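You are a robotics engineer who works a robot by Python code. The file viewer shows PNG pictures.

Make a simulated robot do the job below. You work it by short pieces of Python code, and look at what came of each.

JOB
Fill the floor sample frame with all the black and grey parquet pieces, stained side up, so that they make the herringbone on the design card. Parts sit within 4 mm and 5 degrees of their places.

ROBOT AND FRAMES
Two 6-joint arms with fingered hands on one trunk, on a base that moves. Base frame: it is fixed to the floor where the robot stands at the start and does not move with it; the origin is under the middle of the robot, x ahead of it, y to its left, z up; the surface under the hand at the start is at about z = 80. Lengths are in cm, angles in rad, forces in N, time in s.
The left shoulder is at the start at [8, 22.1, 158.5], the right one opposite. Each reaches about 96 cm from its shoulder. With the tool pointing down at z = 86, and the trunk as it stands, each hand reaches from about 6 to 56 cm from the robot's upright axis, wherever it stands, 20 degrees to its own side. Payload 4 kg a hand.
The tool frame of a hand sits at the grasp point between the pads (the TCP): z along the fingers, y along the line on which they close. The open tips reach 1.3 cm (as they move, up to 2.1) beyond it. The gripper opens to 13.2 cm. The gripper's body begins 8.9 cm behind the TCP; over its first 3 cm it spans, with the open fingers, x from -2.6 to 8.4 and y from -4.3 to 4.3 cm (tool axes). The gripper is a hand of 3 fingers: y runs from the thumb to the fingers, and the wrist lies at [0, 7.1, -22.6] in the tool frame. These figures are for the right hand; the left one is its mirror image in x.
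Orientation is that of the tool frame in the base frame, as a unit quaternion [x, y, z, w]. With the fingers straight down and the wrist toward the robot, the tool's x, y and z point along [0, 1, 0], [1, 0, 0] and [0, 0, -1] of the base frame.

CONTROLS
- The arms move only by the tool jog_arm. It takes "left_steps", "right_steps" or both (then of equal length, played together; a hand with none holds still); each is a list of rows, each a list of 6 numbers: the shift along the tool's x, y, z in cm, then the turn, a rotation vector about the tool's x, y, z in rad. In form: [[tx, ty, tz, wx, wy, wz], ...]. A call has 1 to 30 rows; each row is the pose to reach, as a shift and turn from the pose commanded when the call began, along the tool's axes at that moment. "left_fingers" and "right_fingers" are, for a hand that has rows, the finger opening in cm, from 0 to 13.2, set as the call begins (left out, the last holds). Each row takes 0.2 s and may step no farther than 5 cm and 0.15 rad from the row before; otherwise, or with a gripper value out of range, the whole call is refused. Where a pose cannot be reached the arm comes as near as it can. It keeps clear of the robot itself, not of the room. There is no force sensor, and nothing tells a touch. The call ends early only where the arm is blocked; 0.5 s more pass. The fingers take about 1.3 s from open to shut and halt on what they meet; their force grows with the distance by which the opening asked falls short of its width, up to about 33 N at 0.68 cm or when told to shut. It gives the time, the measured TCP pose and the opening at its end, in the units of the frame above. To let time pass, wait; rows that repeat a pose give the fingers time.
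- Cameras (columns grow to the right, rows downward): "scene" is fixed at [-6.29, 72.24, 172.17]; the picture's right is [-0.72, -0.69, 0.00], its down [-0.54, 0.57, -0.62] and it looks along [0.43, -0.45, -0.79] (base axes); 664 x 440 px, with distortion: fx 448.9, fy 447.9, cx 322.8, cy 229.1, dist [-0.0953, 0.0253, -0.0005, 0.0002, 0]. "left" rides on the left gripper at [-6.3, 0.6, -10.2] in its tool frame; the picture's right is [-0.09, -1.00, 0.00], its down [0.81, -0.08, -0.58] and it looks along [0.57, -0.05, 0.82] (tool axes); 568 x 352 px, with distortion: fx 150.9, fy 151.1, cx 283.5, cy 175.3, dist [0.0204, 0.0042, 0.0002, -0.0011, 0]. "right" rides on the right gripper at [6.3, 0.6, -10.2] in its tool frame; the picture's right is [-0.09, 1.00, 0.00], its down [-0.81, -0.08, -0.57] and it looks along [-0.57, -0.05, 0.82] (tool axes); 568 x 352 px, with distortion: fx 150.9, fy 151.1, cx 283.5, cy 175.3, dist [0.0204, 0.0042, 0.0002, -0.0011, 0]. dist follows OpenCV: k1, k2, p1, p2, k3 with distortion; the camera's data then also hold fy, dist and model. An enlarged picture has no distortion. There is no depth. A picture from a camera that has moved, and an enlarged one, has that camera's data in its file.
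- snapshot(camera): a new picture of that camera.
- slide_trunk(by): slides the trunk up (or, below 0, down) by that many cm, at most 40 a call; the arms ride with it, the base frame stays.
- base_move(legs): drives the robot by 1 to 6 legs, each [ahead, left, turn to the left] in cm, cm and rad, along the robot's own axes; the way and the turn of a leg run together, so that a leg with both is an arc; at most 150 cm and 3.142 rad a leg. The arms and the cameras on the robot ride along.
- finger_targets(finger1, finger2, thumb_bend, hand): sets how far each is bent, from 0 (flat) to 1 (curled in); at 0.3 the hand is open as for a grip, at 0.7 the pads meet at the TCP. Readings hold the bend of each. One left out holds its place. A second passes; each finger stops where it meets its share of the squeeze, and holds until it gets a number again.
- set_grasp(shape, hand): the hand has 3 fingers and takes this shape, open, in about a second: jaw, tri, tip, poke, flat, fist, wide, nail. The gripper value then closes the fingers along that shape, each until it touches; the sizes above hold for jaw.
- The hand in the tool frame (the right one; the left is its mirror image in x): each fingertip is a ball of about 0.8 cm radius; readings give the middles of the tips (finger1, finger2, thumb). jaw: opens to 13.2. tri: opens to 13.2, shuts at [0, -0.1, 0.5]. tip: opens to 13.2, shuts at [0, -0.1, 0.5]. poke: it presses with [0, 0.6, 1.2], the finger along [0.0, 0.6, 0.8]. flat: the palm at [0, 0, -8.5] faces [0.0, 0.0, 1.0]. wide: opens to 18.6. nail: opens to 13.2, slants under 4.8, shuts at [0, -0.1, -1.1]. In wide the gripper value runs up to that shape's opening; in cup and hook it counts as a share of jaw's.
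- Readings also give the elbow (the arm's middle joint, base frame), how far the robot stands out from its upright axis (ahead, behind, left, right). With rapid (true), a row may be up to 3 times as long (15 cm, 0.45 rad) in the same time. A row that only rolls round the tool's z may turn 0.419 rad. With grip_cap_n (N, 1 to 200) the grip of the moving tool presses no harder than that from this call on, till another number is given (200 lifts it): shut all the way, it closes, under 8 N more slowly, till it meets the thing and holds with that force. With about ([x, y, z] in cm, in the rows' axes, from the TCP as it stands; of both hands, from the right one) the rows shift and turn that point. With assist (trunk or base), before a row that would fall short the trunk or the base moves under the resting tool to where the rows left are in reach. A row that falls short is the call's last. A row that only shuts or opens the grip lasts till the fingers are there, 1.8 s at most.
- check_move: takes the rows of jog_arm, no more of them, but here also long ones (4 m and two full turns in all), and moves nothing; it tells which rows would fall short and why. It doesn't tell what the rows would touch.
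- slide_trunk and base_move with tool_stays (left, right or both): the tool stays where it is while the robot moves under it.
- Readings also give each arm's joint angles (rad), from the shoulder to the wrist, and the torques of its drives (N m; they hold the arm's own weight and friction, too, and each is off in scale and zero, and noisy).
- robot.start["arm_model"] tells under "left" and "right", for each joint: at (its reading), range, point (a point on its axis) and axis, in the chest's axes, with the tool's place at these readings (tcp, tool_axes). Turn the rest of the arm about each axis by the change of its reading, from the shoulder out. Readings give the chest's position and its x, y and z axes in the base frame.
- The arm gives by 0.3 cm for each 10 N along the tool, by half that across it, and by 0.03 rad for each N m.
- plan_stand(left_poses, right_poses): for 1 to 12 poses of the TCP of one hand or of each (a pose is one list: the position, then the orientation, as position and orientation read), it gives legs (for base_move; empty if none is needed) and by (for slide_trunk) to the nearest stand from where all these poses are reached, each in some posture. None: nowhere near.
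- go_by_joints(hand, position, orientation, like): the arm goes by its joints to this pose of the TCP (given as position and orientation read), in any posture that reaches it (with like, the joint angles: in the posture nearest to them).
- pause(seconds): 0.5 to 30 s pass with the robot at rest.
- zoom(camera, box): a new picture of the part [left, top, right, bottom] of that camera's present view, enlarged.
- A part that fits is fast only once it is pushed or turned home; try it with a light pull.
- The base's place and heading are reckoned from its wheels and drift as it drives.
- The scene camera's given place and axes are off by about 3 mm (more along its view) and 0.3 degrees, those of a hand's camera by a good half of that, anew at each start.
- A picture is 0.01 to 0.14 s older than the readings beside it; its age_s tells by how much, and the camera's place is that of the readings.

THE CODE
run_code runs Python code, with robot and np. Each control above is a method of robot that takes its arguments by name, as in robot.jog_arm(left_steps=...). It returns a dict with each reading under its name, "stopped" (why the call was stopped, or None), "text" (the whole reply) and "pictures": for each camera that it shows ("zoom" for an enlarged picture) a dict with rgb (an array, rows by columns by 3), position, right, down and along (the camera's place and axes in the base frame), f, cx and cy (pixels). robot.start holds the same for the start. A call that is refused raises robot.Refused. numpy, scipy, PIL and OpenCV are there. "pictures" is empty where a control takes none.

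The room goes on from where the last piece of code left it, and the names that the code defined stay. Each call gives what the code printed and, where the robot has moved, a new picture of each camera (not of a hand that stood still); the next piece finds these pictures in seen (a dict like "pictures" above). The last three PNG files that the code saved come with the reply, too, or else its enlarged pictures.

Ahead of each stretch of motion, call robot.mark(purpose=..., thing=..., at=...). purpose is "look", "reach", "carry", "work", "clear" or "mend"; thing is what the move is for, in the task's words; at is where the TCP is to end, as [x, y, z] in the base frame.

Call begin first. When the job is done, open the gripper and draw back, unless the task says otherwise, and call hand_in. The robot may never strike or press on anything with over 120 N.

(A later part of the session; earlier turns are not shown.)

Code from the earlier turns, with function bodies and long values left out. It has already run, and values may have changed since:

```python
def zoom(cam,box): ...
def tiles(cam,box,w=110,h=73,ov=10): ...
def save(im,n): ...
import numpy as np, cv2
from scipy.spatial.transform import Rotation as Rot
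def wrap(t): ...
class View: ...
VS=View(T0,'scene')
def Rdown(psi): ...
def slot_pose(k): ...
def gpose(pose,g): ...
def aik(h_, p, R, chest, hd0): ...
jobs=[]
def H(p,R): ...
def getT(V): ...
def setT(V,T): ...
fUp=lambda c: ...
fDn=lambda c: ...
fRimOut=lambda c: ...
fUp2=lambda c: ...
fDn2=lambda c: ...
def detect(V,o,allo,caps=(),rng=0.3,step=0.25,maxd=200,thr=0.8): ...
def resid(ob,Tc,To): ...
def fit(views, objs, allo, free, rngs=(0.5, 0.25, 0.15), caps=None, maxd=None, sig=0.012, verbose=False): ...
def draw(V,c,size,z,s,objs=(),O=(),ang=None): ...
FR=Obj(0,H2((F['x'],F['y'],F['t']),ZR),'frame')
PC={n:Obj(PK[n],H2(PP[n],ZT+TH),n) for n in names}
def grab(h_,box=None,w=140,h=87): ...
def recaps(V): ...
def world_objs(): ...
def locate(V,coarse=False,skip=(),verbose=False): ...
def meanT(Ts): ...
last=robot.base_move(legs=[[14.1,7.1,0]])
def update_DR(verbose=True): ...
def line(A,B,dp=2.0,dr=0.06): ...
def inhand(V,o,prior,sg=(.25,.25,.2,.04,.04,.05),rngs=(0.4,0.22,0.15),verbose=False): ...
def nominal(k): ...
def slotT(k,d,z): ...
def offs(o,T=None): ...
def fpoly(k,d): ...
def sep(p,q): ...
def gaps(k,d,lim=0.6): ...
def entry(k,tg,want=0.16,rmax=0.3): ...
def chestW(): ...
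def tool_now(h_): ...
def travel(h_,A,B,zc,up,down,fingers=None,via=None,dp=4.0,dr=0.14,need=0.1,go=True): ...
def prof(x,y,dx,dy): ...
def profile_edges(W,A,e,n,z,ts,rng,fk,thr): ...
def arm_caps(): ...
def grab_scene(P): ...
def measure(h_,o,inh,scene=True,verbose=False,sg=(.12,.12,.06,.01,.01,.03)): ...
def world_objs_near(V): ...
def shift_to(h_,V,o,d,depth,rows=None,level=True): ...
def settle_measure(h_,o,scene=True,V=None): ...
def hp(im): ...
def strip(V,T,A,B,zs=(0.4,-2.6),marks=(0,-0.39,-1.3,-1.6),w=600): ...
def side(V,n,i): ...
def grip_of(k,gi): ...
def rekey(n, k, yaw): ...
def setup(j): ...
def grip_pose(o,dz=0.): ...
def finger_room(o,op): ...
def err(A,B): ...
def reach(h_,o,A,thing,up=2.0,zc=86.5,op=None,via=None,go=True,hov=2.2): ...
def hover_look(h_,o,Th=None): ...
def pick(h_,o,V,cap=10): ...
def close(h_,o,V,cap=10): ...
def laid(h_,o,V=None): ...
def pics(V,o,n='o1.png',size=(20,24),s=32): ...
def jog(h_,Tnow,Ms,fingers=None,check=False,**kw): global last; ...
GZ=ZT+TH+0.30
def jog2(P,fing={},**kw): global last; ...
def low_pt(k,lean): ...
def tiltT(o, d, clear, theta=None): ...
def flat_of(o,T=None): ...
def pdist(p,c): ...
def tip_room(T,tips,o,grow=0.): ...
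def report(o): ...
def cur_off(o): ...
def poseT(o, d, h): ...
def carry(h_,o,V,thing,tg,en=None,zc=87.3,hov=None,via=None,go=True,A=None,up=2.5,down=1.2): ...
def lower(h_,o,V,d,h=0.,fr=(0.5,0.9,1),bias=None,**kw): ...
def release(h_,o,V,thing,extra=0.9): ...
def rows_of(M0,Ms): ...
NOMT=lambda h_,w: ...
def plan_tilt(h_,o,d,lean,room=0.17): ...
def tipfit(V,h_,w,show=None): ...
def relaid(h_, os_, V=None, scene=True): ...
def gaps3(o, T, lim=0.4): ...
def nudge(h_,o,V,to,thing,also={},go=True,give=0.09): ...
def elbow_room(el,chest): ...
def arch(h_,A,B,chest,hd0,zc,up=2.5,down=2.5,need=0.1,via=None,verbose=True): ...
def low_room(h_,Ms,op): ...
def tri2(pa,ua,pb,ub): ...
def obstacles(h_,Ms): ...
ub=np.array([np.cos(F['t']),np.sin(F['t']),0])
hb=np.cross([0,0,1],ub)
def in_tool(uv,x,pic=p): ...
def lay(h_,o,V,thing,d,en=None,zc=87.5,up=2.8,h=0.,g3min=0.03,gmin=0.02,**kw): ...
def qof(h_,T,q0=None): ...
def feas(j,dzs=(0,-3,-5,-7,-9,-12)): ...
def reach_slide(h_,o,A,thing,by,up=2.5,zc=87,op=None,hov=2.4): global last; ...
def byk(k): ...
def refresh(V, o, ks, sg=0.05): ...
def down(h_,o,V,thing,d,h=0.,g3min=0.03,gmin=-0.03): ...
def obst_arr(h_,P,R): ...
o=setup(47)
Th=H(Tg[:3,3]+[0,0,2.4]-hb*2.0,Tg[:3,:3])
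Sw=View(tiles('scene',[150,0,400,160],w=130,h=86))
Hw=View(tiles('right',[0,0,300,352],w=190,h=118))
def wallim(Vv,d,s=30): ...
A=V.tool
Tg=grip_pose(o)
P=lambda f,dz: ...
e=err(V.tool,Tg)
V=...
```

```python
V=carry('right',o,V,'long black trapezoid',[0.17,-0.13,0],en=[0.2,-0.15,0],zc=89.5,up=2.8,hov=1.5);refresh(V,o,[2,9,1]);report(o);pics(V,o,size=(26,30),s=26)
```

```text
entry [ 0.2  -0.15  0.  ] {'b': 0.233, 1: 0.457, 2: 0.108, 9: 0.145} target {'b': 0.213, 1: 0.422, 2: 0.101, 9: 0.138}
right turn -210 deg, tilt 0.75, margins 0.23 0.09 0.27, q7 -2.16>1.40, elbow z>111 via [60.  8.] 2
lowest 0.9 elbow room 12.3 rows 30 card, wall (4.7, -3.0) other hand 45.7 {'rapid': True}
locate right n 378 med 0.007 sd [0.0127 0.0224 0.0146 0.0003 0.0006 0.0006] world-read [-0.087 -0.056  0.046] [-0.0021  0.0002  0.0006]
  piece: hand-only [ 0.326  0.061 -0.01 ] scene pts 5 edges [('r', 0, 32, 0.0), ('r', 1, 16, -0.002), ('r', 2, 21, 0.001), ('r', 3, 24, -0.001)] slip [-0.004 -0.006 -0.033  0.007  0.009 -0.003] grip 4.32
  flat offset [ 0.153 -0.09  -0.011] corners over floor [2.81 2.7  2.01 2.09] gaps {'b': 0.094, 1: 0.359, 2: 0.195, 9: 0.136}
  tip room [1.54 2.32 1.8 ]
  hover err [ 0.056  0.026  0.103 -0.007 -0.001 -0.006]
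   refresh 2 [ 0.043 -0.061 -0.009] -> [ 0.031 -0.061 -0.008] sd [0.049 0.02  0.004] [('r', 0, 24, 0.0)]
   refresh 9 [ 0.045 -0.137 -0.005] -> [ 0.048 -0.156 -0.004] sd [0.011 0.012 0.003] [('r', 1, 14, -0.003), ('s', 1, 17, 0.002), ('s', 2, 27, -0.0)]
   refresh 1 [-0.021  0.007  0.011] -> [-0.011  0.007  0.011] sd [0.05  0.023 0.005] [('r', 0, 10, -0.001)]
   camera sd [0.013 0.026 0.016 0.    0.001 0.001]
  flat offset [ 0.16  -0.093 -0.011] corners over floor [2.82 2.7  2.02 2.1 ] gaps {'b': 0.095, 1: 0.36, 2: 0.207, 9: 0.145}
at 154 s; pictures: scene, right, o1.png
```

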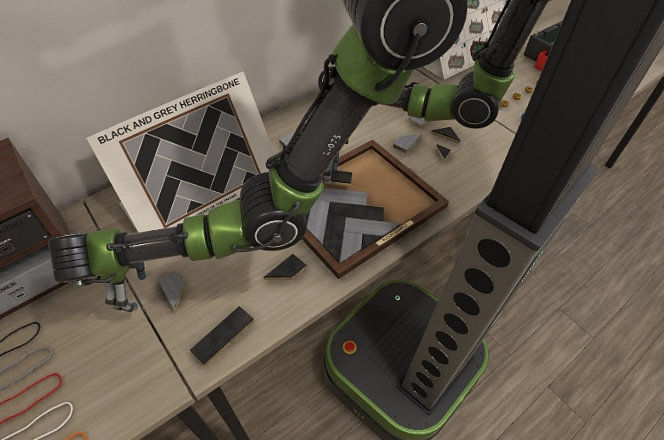

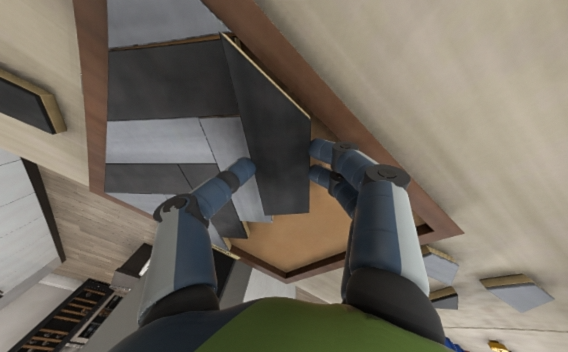

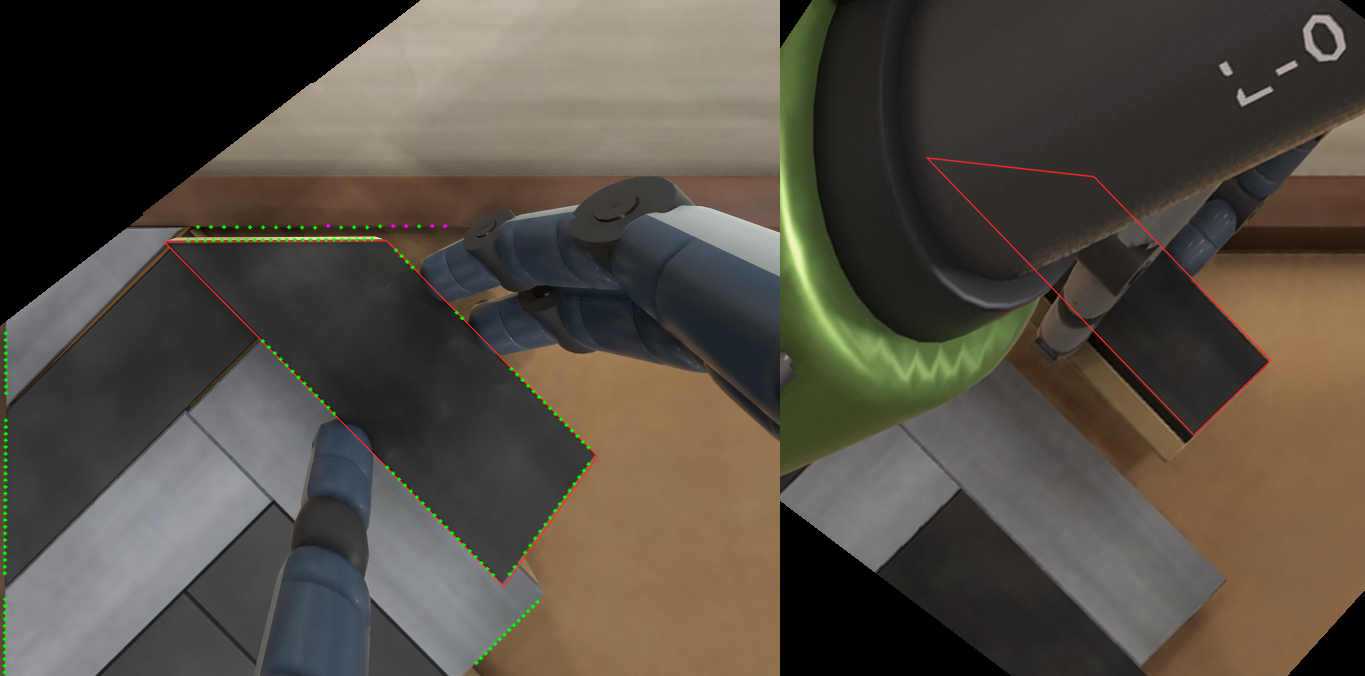

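```python
V=down('right',o,V,'long black trapezoid',[0.16,-0.13,0])
```

```text
locate right n 243 med 0.007 sd [0.0182 0.0265 0.0174 0.0005 0.0007 0.0009] world-read [-0.077 -0.003  0.264] [-0.0017  0.0021 -0.0006]
  piece: hand-only [ 0.323  0.034 -0.003] scene pts 18 edges [('r', 0, 30, -0.0), ('r', 1, 16, 0.001), ('r', 2, 21, 0.001), ('r', 3, 24, -0.002), ('s', 0, 5, 0.005), ('s', 1, 13, -0.006)] slip [-0.003  0.001  0.007  0.002 -0.    -0.   ] grip 4.32
  flat offset [ 0.12  -0.117 -0.002] corners over floor [1.16 1.07 0.36 0.42] gaps {'b': 0.183, 1: 0.366, 2: 0.103, 9: 0.14}
  tip room [0.39 0.64 0.17]
  asked [-0.014  0.012 -1.581  0.005 -0.01  -0.01 ] err [ 0.01   0.023 -0.088  0.006 -0.001 -0.002] torq [-0.66, 9.6, 0.96, 6.64, 0.35, 0.07, -0.19]
3D gaps {'b': 0.137, 1: 0.371, 2: 0.158, 9: 0.195}
locate right n 262 med 0.007 sd [0.0171 0.0249 0.0168 0.0005 0.0007 0.0008] world-read [-0.055  0.006  0.26 ] [-0.0021  0.0012 -0.0009]
  free fit: top [0.04 0.03 0.03 0.03] sd z [0.039 0.008 0.007]
  laid R1 10 sd [0.007 0.008 0.002] edges [('r', 1, 17, 0.015), ('r', 2, 36, 0.001), ('r', 3, 24, -0.0), ('s', 1, 14, -0.012)]
  offset [ 0.177 -0.06   0.   ] gaps {'b': 0.144, 1: 0.373, 2: 0.16, 9: 0.21}
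  shift on release [0.057 0.057 0.003]
at 156 s; pictures: scene, right, o1.png
```

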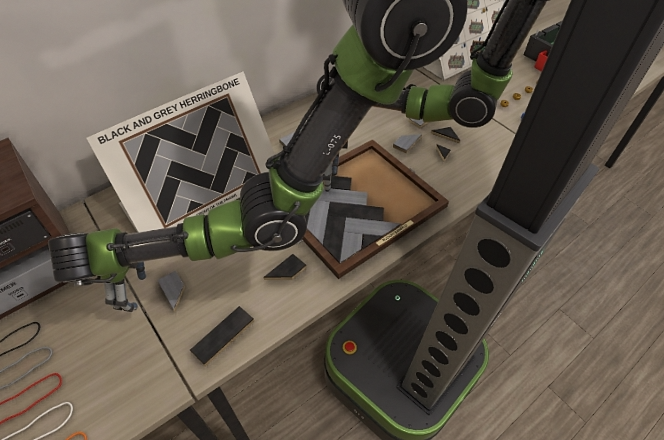

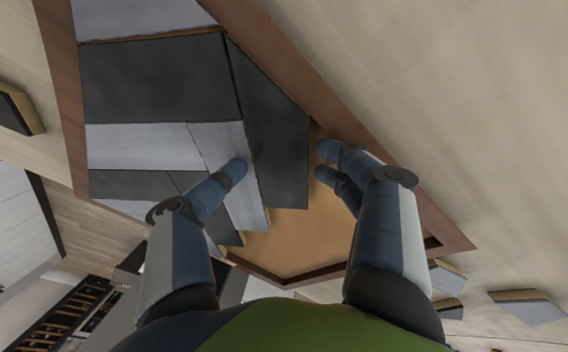

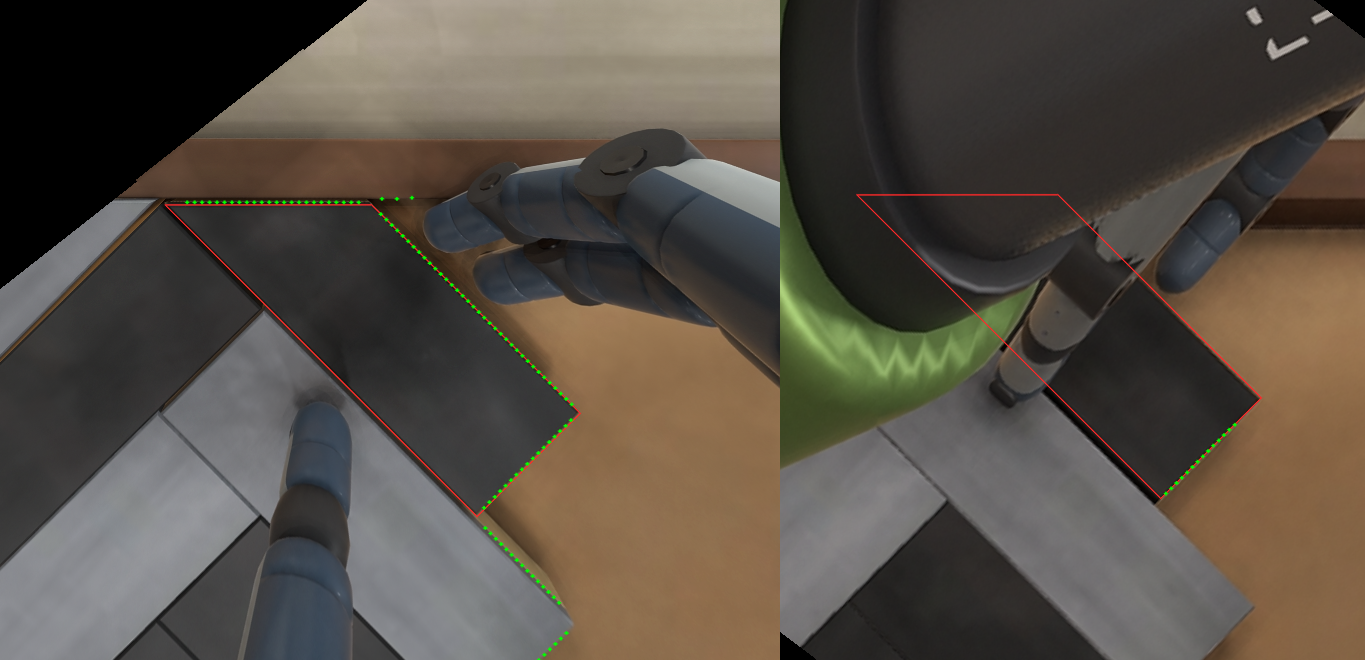

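```python
V=nudge('right',o,V,[0.03,-0.17],'long black trapezoid',{},give=0.12);pics(V,o);print(last['right_joint torques'],last['right_grip_width'])
```

```text
gap [0.492 0.498] tip heights [1.41 1.45 2.61] move [-0.582 -0.544] tip room [0.03 0.58 0.25] [0.54 0.58 0.25]
locate right n 354 med 0.007 sd [0.0082 0.0162 0.0153 0.0004 0.0006 0.0005] world-read [-0.021 -0.033  0.158] [-0.0023  0.0009  0.0017]
   R1 10 offset [ 0.027 -0.186 -0.005] sd [0.006 0.008 0.001] gaps {'b': 0.231, 1: 0.342, 2: 0.012, 9: 0.021} [('r', 1, 16, 0.005), ('r', 2, 19, -0.0), ('r', 3, 24, 0.0), ('s', 1, 14, -0.004)]
  hand err [ 0.06   0.03   0.038 -0.    -0.     0.001]
[-0.89, 9.38, 1.24, 6.27, 0.56, 0.07, -0.07] 5.61
at 157 s; pictures: scene, right, o1.png
```

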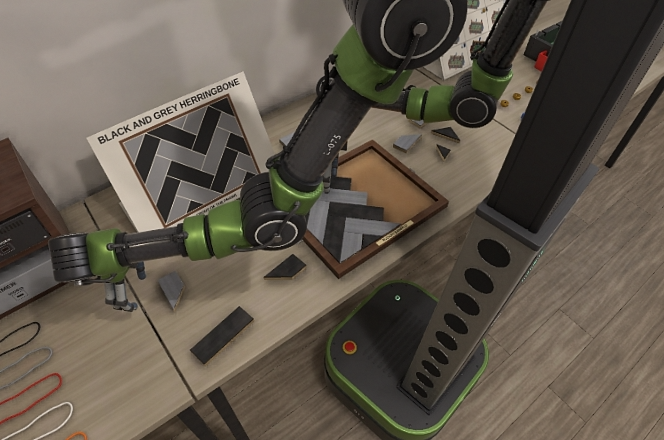

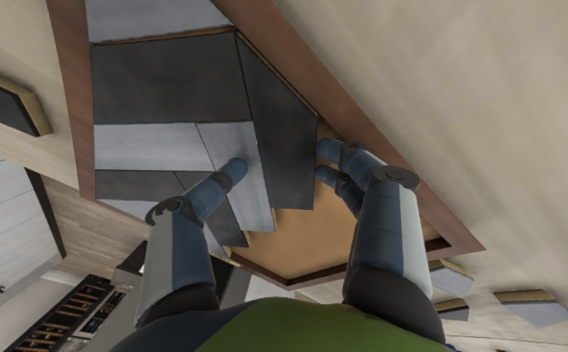

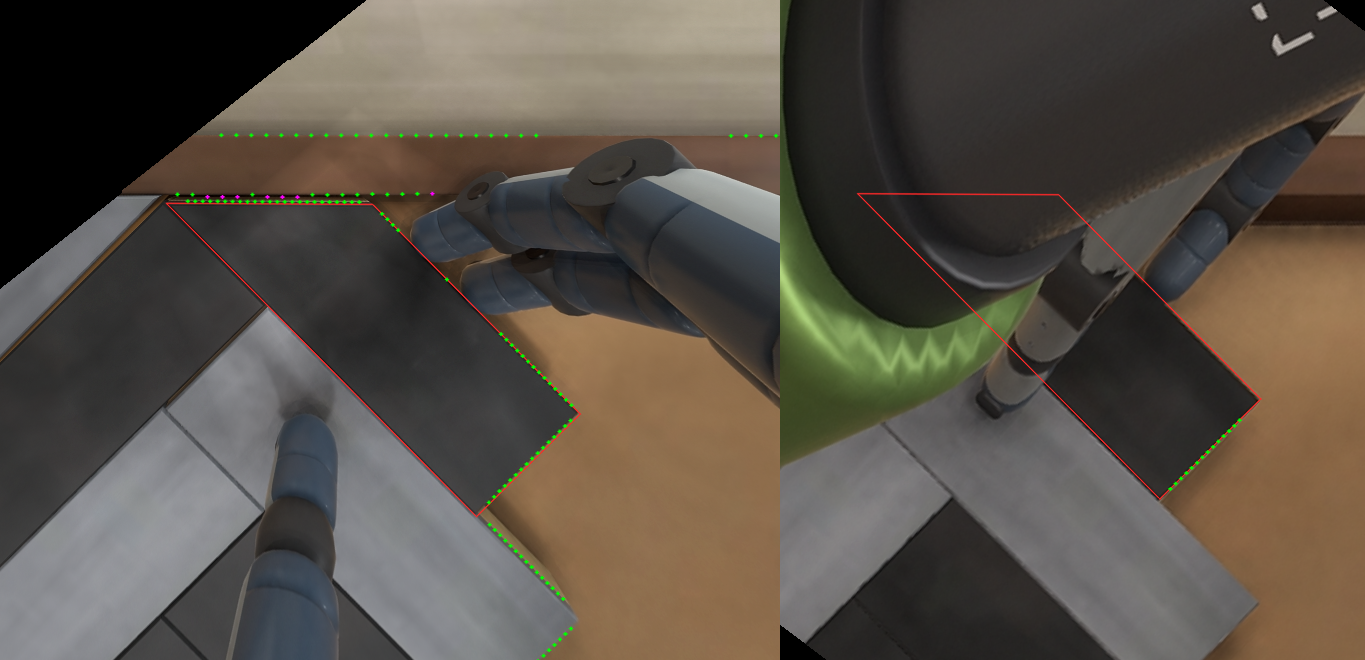

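```python
o=setup(91);V=reach('right',o,V.tool,'small grey triangle',up=2.5,zc=87);pics(V,o,size=(14,16),s=48)
for j,J in enumerate(jobs):
    if J[1] in (12,13,14,15,16,17) and not getattr(PC[J[0]],'placed',False):
        n,k,gi,best=J[:4];xy,psi=gpose(best,grip_of(k,gi));xy2,psi2=gpose(slot_pose(k),grip_of(k,gi))
        for h_ in ('left','right'):
            ch=chestW();R_=Rdown(psi2)
            if k in (12,13,14,15): R_=Rot.from_rotvec(FR.T[:3,:3]@np.array([1,1,0])/np.sqrt(2)*0.22).as_matrix()@R_
            a=[aik(h_,np.r_[p,z],R,ch,0.) for p,R,z in ((xy,Rdown(psi),GZ),(xy,Rdown(psi),GZ+2.5),(xy2,R_,83.5),(xy2,R_,86))]
            m=[float(x[1]) for x in a]
            if min(m)>0.0: print(j,n,k,gi,h_,round(np.degrees(wrap(psi))),round(np.degrees(wrap(psi2))),'m %.2f %.2f'%(min(m[:2]),min(m[2:])),'q7 %.2f %.2f'%(a[0][0][6],a[2][0][6]),'q6 %.2f'%a[2][0][5],'elbow %.0f %.0f'%(elbow_room(a[0][2],ch),elbow_room(a[2][2],ch)))
```

```text
finger room 5.8
right turn -36 deg, tilt 0.00, margins 0.31 0.08 0.12, q7 1.39>0.98, elbow z>112 via [62. -1.] 3
lowest 1.7 elbow room 15.4 rows 15 card, wall (10.5, 12.0) other hand 45.4 {}
locate right n 371 med 0.006 sd [0.0115 0.0099 0.0238 0.0005 0.0007 0.0004] world-read [0.015 0.052 0.067] [ 0.0017 -0.0009 -0.0012]
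  hover err [ 0.134  0.071 -0.215  0.006 -0.003  0.004]
  piece refit [ 0.006 -0.001  0.001] 56 0.005
5 L1 13 1 left 152 -144 m 0.84 0.29 q7 2.12 -1.35 q6 -1.67 elbow 14 12
6 L1 13 0 left 152 36 m 0.84 0.32 q7 2.12 1.44 q6 -1.62 elbow 14 14
9 L1 15 1 left 152 -144 m 0.84 0.03 q7 2.12 -1.13 q6 -1.93 elbow 14 12
10 L1 15 0 left 152 36 m 0.84 0.45 q7 2.12 1.69 q6 -1.49 elbow 14 13
14 L2 12 0 left -101 36 m 0.80 0.28 q7 -2.16 1.34 q6 -1.66 elbow 18 15
16 L2 16 0 left -101 -144 m 0.80 0.06 q7 -2.16 -1.10 q6 -1.89 elbow 18 12
29 L5 13 0 left 2 36 m 0.01 0.32 q7 -0.93 1.44 q6 -1.62 elbow 15 14
30 L5 13 1 left -178 -144 m 0.60 0.29 q7 1.78 -1.35 q6 -1.67 elbow 9 12
31 L5 13 0 left -178 36 m 0.60 0.32 q7 1.78 1.44 q6 -1.62 elbow 9 14
32 L5 13 1 left 2 -144 m 0.01 0.29 q7 -0.93 -1.35 q6 -1.67 elbow 15 12
33 L5 15 0 left 2 36 m 0.01 0.45 q7 -0.93 1.69 q6 -1.49 elbow 15 13
34 L5 15 1 left -178 -144 m 0.60 0.03 q7 1.78 -1.13 q6 -1.93 elbow 9 12
35 L5 15 0 left -178 36 m 0.60 0.45 q7 1.78 1.69 q6 -1.49 elbow 9 13
36 L5 15 1 left 2 -144 m 0.01 0.03 q7 -0.93 -1.13 q6 -1.93 elbow 15 12
54 R2 14 1 left 171 -144 m 0.37 0.16 q7 -2.45 -1.26 q6 -1.80 elbow 25 12
54 R2 14 1 right 171 -144 m 0.48 0.12 q7 -2.48 -2.85 q6 -0.41 elbow 21 15
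55 R2 14 0 left 171 36 m 0.37 0.37 q7 -2.45 1.55 q6 -1.57 elbow 25 12
77 R5 16 0 right 166 -144 m 0.01 0.41 q7 2.97 -2.14 q6 -0.86 elbow 30 26
105 R9 12 1 right 176 -144 m 0.65 0.19 q7 2.32 2.78 q6 -0.54 elbow 7 9
119 R11 12 1 left -173 -144 m 0.23 0.39 q7 -1.53 -1.42 q6 -1.57 elbow 16 13
119 R11 12 1 right -173 -144 m 0.50 0.19 q7 2.47 2.78 q6 -0.54 elbow -1 9
121 R11 16 1 left -173 36 m 0.23 0.50 q7 -1.53 1.65 q6 -1.45 elbow 16 13
128 R13 17 0 right -124 -9 m 0.24 0.06 q7 1.14 0.86 q6 -1.89 elbow 2 13
at 161 s; pictures: scene, right, o1.png
```

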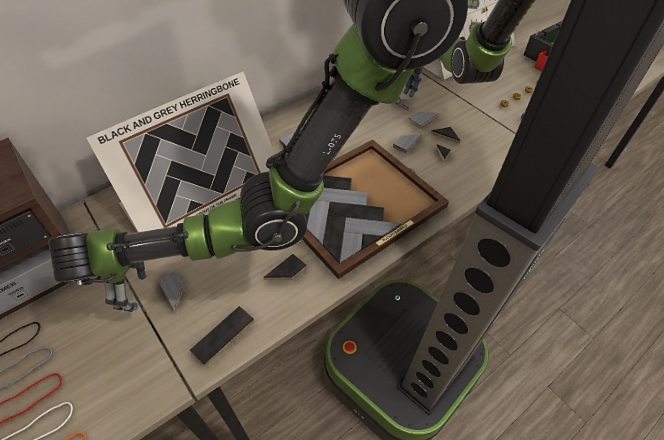

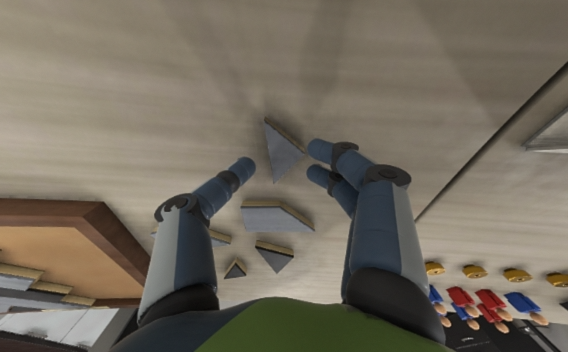

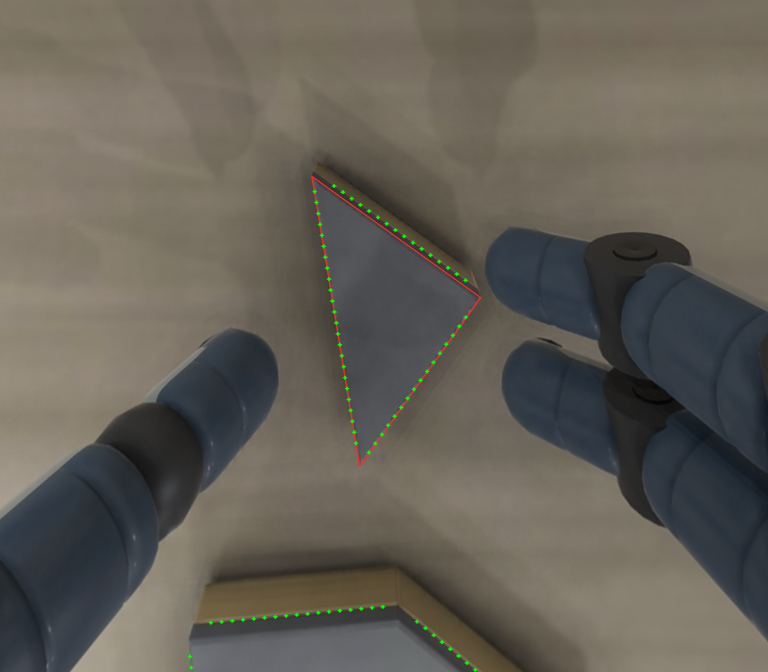

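```python
GZ0=GZ;GZ=GZ0+0.06
V=pick('right',o,V,cap=6);GZ=GZ0;save(zoom('right',[220,110,350,200])['rgb'],'o2.png');print(last['right_fingertips'])
if getattr(o,'held',False) and last['right_grip_width']>1.8:
    o.theta=0;o.depth=0.08
    V=carry('right',o,V,'small grey triangle',[-0.05,-0.06,0],en=[-0.03,-0.06,0],zc=88.5,hov=1.2,up=2.8)
pics(V,o,size=(14,16),s=48)
```

```text
locate right n 290 med 0.007 sd [0.0126 0.0093 0.0239 0.0005 0.0008 0.0005] world-read [-0.01   0.12   0.073] [ 0.0023 -0.0004 -0.0013]
  grip pose err [-0.007  0.019  0.051  0.006 -0.002  0.004]
locate right n 237 med 0.007 sd [0.0211 0.0207 0.0293 0.0005 0.0009 0.0008] world-read [-0.003  0.112  0.068] [ 0.002  -0.0008 -0.0015]
  grip 2.28 hand moved [ 0.017 -0.037 -0.025 -0.    -0.    -0.   ]
piece R7 n 37 med 0.008 sd [0.0234 0.0089 0.0267 0.004  0.0039 0.0048] moved [ 0.027 -0.162  0.021  0.     0.001  0.022] top z 81.593 tips z [-0.13 -0.09 -0.  ]
[[1.07, 2.16, 0.49], [-1.23, 2.05, 0.44], [0.0, -1.77, 0.38]]
entry [-0.03 -0.06  0.  ] {'b': 0.143, 10: 0.111} target {'b': 0.143, 10: 0.096}
right turn 259 deg, tilt 0.64, margins 0.18 0.08 0.83, q7 0.94>-2.14, elbow z>111 via [81. -2.] 2
lowest 1.4 elbow room 12.1 rows 30 card, wall (7.5, 8.7) other hand 46.8 {'rapid': True}
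locate right n 406 med 0.007 sd [0.0091 0.0083 0.0056 0.0003 0.0003 0.0003] world-read [ 0.075 -0.105  0.113] [ 0.0003 -0.0001 -0.0017]
  piece: hand-only [-0.059  0.137 -0.009] scene pts 0 edges [('r', 0, 8, 0.004), ('r', 1, 9, 0.001), ('r', 2, 16, 0.001)] slip [ 0.03   0.042  0.003  0.     0.    -0.   ] grip 2.28
  offset [-0.059  0.137 -0.009] tilt [ 0.0014 -0.0114] bottom over laid tops [0.83 0.86 0.9 ] gaps {'b': -0.083, 10: 0.238}
  tip room [1.64 1.23 1.63]
  hover err [ 0.163  0.039 -0.263 -0.012  0.001 -0.009]
at 170 s; pictures: scene, right, o2.png, o1.png
```

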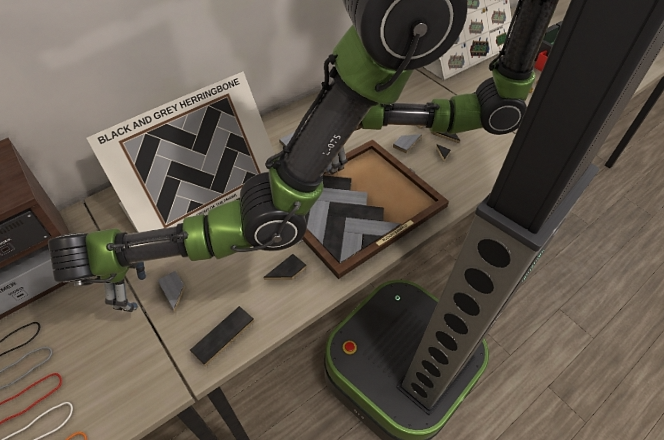

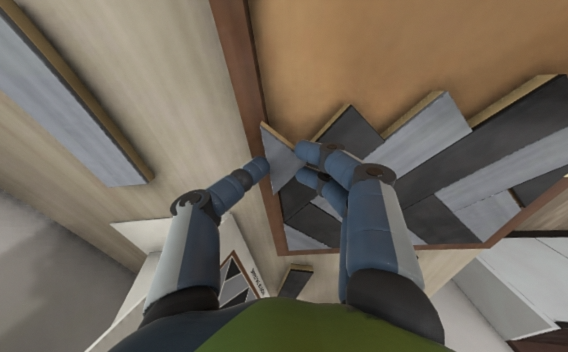

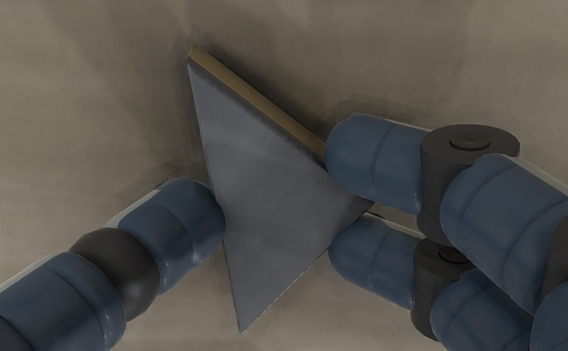

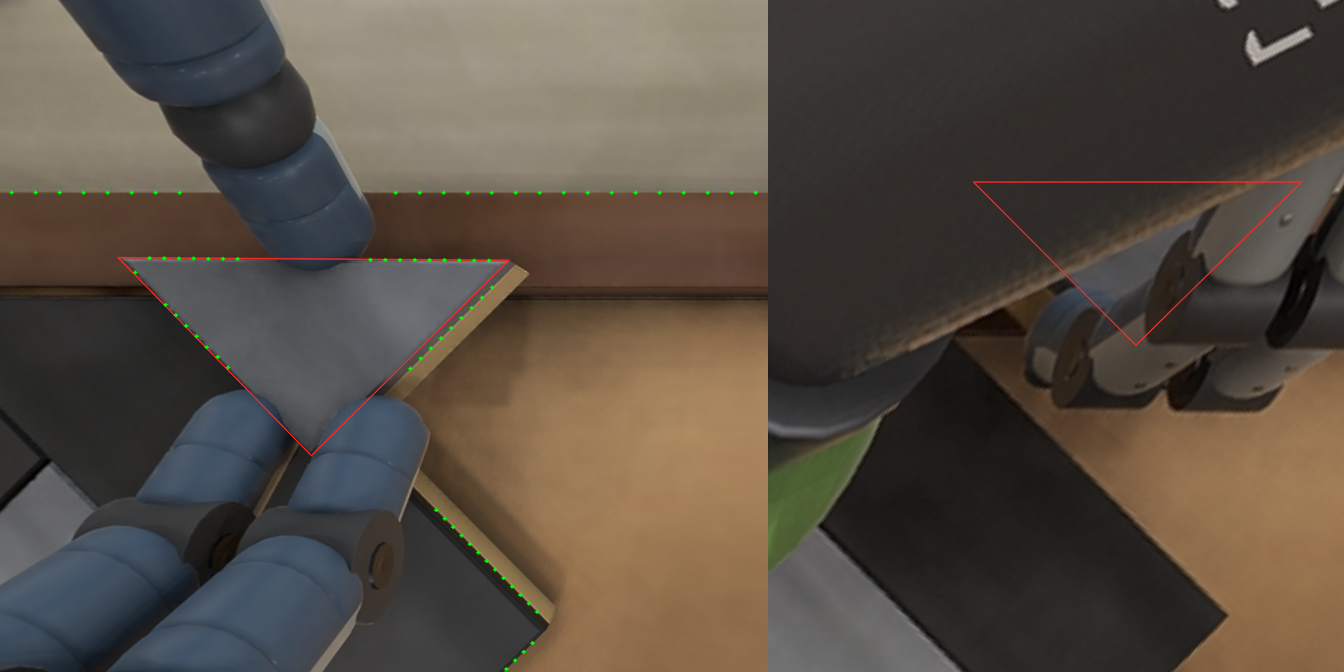

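```python
import inspect,os
import re
def src(name):
    out=None
    fs=sorted([f for f in os.listdir('.') if f.startswith('lib') and f.endswith('.py')],key=lambda f:os.path.getmtime(f))
    for f in fs:
        t=open(f).read()
        for m in re.finditer(r'^def '+name+r'\(.*?(?=^\S|\Z)',t,re.S|re.M):
            out=(f,m.group(0))
    return out
for n in ['lower','release','laid','nudge','relaid','carry','refresh','plan_tilt','report','cur_off','poseT','entry','gaps','gaps3']:
    s=src(n)
    print('#',n,s[0] if s else None); 
    if s: print(s[1])
```

```text
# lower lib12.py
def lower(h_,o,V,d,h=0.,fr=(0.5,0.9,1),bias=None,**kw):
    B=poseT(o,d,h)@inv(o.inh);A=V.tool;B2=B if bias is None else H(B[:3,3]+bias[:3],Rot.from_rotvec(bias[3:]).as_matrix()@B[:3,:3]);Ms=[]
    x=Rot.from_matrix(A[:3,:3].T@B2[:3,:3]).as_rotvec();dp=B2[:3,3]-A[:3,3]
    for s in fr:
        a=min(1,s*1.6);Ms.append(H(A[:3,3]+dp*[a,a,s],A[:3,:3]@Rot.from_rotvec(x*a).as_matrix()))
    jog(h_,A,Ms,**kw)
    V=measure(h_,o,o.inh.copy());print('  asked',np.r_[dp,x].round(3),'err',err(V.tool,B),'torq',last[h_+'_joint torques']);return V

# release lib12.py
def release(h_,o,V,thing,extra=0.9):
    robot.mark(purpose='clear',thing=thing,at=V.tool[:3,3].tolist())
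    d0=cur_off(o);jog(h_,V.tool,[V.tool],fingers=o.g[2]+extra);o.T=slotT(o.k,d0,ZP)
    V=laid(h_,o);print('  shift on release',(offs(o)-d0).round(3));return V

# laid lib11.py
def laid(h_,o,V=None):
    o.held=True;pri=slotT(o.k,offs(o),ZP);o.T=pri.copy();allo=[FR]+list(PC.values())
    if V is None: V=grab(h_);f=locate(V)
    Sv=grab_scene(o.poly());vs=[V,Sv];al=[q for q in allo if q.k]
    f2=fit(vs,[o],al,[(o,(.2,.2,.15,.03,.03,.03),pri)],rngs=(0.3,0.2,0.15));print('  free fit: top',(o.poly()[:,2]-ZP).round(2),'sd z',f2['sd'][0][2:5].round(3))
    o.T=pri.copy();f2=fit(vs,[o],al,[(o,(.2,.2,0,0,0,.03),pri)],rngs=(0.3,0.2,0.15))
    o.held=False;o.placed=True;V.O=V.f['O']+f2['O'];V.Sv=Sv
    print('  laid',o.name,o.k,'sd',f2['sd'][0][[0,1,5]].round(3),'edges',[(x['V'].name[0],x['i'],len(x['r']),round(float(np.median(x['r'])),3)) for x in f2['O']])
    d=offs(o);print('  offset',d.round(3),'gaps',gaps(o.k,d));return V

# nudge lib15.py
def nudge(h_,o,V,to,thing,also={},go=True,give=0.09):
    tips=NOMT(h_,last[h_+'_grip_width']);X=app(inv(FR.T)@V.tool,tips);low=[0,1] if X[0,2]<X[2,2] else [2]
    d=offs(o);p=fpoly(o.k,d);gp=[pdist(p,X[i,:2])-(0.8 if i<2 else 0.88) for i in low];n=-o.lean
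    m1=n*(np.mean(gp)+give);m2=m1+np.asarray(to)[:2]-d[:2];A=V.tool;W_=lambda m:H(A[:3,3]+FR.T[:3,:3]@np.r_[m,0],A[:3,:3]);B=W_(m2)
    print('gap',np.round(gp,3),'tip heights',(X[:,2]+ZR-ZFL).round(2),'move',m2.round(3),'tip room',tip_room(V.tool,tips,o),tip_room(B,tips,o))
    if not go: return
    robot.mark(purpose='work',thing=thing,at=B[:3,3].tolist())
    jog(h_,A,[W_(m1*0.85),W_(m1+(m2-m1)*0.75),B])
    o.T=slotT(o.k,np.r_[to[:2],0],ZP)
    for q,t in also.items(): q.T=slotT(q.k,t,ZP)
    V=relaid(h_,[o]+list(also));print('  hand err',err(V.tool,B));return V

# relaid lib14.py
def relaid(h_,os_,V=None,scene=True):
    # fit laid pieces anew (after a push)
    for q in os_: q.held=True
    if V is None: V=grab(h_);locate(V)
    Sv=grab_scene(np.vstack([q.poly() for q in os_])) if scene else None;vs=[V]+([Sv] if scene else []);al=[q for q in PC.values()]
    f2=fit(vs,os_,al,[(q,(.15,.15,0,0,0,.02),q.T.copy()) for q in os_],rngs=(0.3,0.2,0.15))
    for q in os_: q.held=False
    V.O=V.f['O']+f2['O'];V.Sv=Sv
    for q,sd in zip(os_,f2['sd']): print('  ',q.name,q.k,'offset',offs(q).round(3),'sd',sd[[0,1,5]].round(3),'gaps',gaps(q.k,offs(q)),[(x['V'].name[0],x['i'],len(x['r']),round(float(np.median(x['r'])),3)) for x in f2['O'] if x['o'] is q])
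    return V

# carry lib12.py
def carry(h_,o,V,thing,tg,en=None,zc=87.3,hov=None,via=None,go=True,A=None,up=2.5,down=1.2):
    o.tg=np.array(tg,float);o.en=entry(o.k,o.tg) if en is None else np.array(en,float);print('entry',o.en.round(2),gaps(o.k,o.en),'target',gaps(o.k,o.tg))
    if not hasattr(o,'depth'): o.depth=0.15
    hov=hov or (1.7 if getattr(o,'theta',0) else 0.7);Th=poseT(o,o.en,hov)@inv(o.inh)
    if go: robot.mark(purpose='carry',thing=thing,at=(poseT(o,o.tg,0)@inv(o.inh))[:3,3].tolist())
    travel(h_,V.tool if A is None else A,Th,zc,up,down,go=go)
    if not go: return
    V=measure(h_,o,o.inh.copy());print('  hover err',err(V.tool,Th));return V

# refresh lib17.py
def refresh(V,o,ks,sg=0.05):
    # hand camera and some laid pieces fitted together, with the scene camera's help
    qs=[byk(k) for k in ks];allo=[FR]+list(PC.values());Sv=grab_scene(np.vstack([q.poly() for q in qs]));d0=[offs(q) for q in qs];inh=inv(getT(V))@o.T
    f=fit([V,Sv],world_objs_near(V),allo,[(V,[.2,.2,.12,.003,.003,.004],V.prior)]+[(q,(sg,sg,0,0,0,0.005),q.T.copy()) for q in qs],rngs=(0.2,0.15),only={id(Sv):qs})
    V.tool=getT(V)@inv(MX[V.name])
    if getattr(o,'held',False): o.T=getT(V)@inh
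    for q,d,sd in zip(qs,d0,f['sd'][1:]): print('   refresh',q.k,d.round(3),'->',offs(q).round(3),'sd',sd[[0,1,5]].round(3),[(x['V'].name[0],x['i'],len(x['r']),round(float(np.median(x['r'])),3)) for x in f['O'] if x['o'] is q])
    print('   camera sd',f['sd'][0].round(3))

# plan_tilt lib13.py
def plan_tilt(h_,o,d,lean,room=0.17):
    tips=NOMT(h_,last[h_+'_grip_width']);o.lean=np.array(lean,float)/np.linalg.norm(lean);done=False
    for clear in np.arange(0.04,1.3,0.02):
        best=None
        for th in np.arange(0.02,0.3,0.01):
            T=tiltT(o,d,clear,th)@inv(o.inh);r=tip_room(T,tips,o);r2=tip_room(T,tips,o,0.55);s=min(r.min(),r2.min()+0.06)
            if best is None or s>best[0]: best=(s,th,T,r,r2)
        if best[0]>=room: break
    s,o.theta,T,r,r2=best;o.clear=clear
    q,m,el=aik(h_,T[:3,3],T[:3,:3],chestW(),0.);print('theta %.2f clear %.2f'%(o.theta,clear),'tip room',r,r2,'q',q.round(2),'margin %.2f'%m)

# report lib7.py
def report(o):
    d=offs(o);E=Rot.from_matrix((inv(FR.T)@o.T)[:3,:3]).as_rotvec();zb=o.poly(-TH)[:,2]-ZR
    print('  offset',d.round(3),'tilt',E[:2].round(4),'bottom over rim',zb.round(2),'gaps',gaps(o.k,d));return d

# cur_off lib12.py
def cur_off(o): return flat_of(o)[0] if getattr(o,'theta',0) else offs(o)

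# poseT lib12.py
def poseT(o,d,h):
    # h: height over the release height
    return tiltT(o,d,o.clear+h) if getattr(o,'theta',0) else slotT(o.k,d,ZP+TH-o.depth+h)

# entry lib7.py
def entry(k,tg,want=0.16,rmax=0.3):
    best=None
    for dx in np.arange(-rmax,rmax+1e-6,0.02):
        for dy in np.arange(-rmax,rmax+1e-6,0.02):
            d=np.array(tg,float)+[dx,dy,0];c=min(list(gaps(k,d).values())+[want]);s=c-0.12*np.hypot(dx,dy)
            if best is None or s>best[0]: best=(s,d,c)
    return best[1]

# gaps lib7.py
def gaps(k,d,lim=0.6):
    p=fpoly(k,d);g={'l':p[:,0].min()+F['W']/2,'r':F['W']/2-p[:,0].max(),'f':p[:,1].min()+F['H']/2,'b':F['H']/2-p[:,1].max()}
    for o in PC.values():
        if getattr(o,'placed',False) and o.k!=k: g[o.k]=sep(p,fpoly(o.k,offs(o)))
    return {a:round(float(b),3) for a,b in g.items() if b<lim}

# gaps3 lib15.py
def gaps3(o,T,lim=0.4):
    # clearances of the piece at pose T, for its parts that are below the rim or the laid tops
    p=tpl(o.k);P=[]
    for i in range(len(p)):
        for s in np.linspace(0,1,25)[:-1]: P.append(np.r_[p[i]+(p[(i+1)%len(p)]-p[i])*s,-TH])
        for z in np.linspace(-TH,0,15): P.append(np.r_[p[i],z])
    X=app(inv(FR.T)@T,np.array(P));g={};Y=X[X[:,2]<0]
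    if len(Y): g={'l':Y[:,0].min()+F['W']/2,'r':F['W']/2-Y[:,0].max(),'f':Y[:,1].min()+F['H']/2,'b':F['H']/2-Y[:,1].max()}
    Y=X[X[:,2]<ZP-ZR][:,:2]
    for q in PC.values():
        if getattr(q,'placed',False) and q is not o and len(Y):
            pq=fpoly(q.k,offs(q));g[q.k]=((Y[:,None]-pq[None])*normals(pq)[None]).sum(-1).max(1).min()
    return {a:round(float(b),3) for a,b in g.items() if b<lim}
at 170 s; pictures: none, as the robot has not moved
```

```python
for n in ['reach','reach_slide','hover_look','pick','close','travel','jog','jog2','same_len','setup','feas','grip_pose','finger_room','tip_room','pics','grab','locate','measure','arch','resample']:
    s=src(n)
    print('#',n,s[0] if s else None); 
    if s: print(s[1])
```

```text
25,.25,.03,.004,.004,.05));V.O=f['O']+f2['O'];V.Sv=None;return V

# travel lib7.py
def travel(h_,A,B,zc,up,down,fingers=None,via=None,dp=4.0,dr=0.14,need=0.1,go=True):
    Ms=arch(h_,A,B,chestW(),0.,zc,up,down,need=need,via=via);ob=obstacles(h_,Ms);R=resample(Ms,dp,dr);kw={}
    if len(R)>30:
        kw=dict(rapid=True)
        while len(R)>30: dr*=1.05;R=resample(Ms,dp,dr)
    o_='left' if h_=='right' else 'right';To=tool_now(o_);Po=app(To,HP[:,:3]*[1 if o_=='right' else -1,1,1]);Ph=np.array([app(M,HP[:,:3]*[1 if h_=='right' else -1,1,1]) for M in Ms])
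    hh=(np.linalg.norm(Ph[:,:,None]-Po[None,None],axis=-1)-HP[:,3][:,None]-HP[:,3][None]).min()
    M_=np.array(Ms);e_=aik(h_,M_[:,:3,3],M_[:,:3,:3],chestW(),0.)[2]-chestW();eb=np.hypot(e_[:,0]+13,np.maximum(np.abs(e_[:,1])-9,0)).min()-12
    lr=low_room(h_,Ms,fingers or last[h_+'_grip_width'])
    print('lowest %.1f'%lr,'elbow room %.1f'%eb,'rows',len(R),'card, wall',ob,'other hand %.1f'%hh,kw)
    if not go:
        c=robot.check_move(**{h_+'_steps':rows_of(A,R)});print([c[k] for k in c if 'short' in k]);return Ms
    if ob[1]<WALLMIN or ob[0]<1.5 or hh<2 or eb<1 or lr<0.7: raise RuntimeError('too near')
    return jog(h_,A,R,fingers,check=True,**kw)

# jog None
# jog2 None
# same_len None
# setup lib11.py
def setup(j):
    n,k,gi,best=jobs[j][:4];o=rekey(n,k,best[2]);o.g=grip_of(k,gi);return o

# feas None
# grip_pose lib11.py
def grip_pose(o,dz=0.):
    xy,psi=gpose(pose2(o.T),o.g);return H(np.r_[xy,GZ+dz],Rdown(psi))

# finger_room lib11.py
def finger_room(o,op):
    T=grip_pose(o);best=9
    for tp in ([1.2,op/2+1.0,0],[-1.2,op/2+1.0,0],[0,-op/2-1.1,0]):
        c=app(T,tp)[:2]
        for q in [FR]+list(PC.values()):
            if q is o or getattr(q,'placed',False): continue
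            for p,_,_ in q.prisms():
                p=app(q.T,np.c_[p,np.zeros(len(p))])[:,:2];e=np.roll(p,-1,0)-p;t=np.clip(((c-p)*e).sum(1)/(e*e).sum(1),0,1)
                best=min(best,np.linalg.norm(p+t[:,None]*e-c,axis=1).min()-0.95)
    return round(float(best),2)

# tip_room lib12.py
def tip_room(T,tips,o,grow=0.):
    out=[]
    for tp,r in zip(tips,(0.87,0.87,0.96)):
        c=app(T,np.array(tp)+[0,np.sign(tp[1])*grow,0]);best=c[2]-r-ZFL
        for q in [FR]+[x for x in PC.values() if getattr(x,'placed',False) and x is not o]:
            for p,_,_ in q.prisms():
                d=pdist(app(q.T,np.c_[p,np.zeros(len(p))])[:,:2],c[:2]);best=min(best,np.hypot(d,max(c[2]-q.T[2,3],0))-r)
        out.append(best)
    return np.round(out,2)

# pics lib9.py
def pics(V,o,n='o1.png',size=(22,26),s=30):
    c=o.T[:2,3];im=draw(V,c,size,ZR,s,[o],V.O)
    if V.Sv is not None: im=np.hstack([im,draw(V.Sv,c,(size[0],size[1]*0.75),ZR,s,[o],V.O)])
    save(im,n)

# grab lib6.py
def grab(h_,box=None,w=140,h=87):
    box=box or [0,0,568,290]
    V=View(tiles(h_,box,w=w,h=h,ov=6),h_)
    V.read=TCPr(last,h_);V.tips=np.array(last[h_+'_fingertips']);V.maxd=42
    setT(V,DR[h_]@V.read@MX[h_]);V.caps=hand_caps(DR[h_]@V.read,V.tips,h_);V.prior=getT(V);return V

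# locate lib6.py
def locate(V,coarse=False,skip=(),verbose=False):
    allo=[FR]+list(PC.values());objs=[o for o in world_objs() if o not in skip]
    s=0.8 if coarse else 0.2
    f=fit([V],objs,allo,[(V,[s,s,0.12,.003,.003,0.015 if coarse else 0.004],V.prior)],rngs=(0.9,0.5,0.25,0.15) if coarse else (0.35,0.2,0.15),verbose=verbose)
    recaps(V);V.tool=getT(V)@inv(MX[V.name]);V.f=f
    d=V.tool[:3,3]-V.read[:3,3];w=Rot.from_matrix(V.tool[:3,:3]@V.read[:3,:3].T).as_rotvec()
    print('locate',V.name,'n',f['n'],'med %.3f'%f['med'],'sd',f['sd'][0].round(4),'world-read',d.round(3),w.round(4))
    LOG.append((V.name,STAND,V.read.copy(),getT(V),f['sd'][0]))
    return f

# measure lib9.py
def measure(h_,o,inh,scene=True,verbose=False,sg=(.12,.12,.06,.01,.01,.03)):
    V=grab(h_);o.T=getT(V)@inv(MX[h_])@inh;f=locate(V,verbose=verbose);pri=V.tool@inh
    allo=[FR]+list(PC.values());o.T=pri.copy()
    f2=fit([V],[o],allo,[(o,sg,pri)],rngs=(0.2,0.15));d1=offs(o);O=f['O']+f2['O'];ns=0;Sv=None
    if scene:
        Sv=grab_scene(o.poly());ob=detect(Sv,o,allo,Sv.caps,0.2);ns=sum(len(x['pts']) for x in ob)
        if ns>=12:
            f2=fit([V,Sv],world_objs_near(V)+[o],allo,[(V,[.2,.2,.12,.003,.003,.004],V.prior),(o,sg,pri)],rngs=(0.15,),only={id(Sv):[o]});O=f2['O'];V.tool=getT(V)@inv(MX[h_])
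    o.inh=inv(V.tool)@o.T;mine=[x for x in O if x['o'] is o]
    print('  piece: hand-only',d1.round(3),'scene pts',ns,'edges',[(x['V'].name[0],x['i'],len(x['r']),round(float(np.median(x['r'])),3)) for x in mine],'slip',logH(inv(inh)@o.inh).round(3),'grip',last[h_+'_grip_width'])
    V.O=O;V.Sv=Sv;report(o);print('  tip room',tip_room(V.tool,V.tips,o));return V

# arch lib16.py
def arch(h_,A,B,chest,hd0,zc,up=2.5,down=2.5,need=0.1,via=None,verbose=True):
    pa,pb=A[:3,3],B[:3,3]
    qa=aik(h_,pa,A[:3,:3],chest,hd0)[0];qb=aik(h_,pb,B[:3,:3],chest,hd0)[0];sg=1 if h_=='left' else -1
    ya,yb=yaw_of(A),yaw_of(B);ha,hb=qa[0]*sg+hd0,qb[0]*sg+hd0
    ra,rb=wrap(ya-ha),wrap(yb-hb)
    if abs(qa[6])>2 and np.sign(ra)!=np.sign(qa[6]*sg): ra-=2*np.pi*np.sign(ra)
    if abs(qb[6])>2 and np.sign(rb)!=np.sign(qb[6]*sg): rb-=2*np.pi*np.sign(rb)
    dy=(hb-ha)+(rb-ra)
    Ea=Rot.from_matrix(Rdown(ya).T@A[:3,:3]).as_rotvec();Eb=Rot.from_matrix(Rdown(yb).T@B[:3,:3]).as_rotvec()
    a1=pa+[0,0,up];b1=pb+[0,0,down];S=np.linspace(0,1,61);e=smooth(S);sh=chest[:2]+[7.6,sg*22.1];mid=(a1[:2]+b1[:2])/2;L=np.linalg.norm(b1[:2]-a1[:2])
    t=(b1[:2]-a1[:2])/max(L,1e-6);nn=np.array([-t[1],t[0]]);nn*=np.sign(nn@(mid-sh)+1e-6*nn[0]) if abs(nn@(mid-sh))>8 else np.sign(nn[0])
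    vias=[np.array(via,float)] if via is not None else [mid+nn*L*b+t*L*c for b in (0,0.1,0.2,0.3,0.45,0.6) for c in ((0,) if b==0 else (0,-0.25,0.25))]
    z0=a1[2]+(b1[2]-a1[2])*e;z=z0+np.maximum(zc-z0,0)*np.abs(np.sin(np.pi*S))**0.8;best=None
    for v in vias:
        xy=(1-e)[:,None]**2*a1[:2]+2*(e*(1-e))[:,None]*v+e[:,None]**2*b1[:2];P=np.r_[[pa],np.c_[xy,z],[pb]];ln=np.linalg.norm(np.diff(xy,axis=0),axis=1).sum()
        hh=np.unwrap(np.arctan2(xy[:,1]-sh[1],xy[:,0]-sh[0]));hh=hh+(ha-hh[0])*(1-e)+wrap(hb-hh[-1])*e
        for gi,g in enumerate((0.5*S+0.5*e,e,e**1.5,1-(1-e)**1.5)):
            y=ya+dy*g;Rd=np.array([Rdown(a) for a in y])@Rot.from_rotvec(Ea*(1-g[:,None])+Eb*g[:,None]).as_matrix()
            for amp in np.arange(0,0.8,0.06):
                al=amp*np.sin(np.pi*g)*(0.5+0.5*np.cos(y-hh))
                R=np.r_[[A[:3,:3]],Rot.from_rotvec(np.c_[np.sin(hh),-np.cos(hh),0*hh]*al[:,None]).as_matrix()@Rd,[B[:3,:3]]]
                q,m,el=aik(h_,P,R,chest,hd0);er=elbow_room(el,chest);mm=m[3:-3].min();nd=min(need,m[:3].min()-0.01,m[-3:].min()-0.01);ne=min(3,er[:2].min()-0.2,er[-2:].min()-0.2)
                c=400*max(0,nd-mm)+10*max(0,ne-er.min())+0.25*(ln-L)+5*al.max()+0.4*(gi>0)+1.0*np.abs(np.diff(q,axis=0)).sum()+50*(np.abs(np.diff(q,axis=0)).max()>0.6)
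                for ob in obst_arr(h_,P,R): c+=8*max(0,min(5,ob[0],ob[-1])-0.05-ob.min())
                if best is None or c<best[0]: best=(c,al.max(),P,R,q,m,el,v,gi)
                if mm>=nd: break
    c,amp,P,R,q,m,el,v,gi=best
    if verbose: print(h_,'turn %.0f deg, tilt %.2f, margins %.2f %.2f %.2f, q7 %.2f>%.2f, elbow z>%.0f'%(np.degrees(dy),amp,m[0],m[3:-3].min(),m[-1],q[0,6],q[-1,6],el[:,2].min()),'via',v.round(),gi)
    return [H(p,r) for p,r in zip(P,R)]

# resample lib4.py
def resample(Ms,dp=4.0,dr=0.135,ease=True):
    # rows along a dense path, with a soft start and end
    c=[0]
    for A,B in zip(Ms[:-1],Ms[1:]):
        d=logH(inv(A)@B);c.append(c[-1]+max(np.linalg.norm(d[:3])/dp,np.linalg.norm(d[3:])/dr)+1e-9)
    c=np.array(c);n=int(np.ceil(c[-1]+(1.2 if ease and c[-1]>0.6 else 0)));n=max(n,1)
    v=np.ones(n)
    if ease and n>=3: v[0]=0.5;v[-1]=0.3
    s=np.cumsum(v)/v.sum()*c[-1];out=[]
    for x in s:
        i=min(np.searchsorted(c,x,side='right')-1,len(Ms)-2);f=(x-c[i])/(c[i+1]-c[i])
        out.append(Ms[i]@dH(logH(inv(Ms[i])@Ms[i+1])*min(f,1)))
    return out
at 170 s; pictures: none, as the robot has not moved
```

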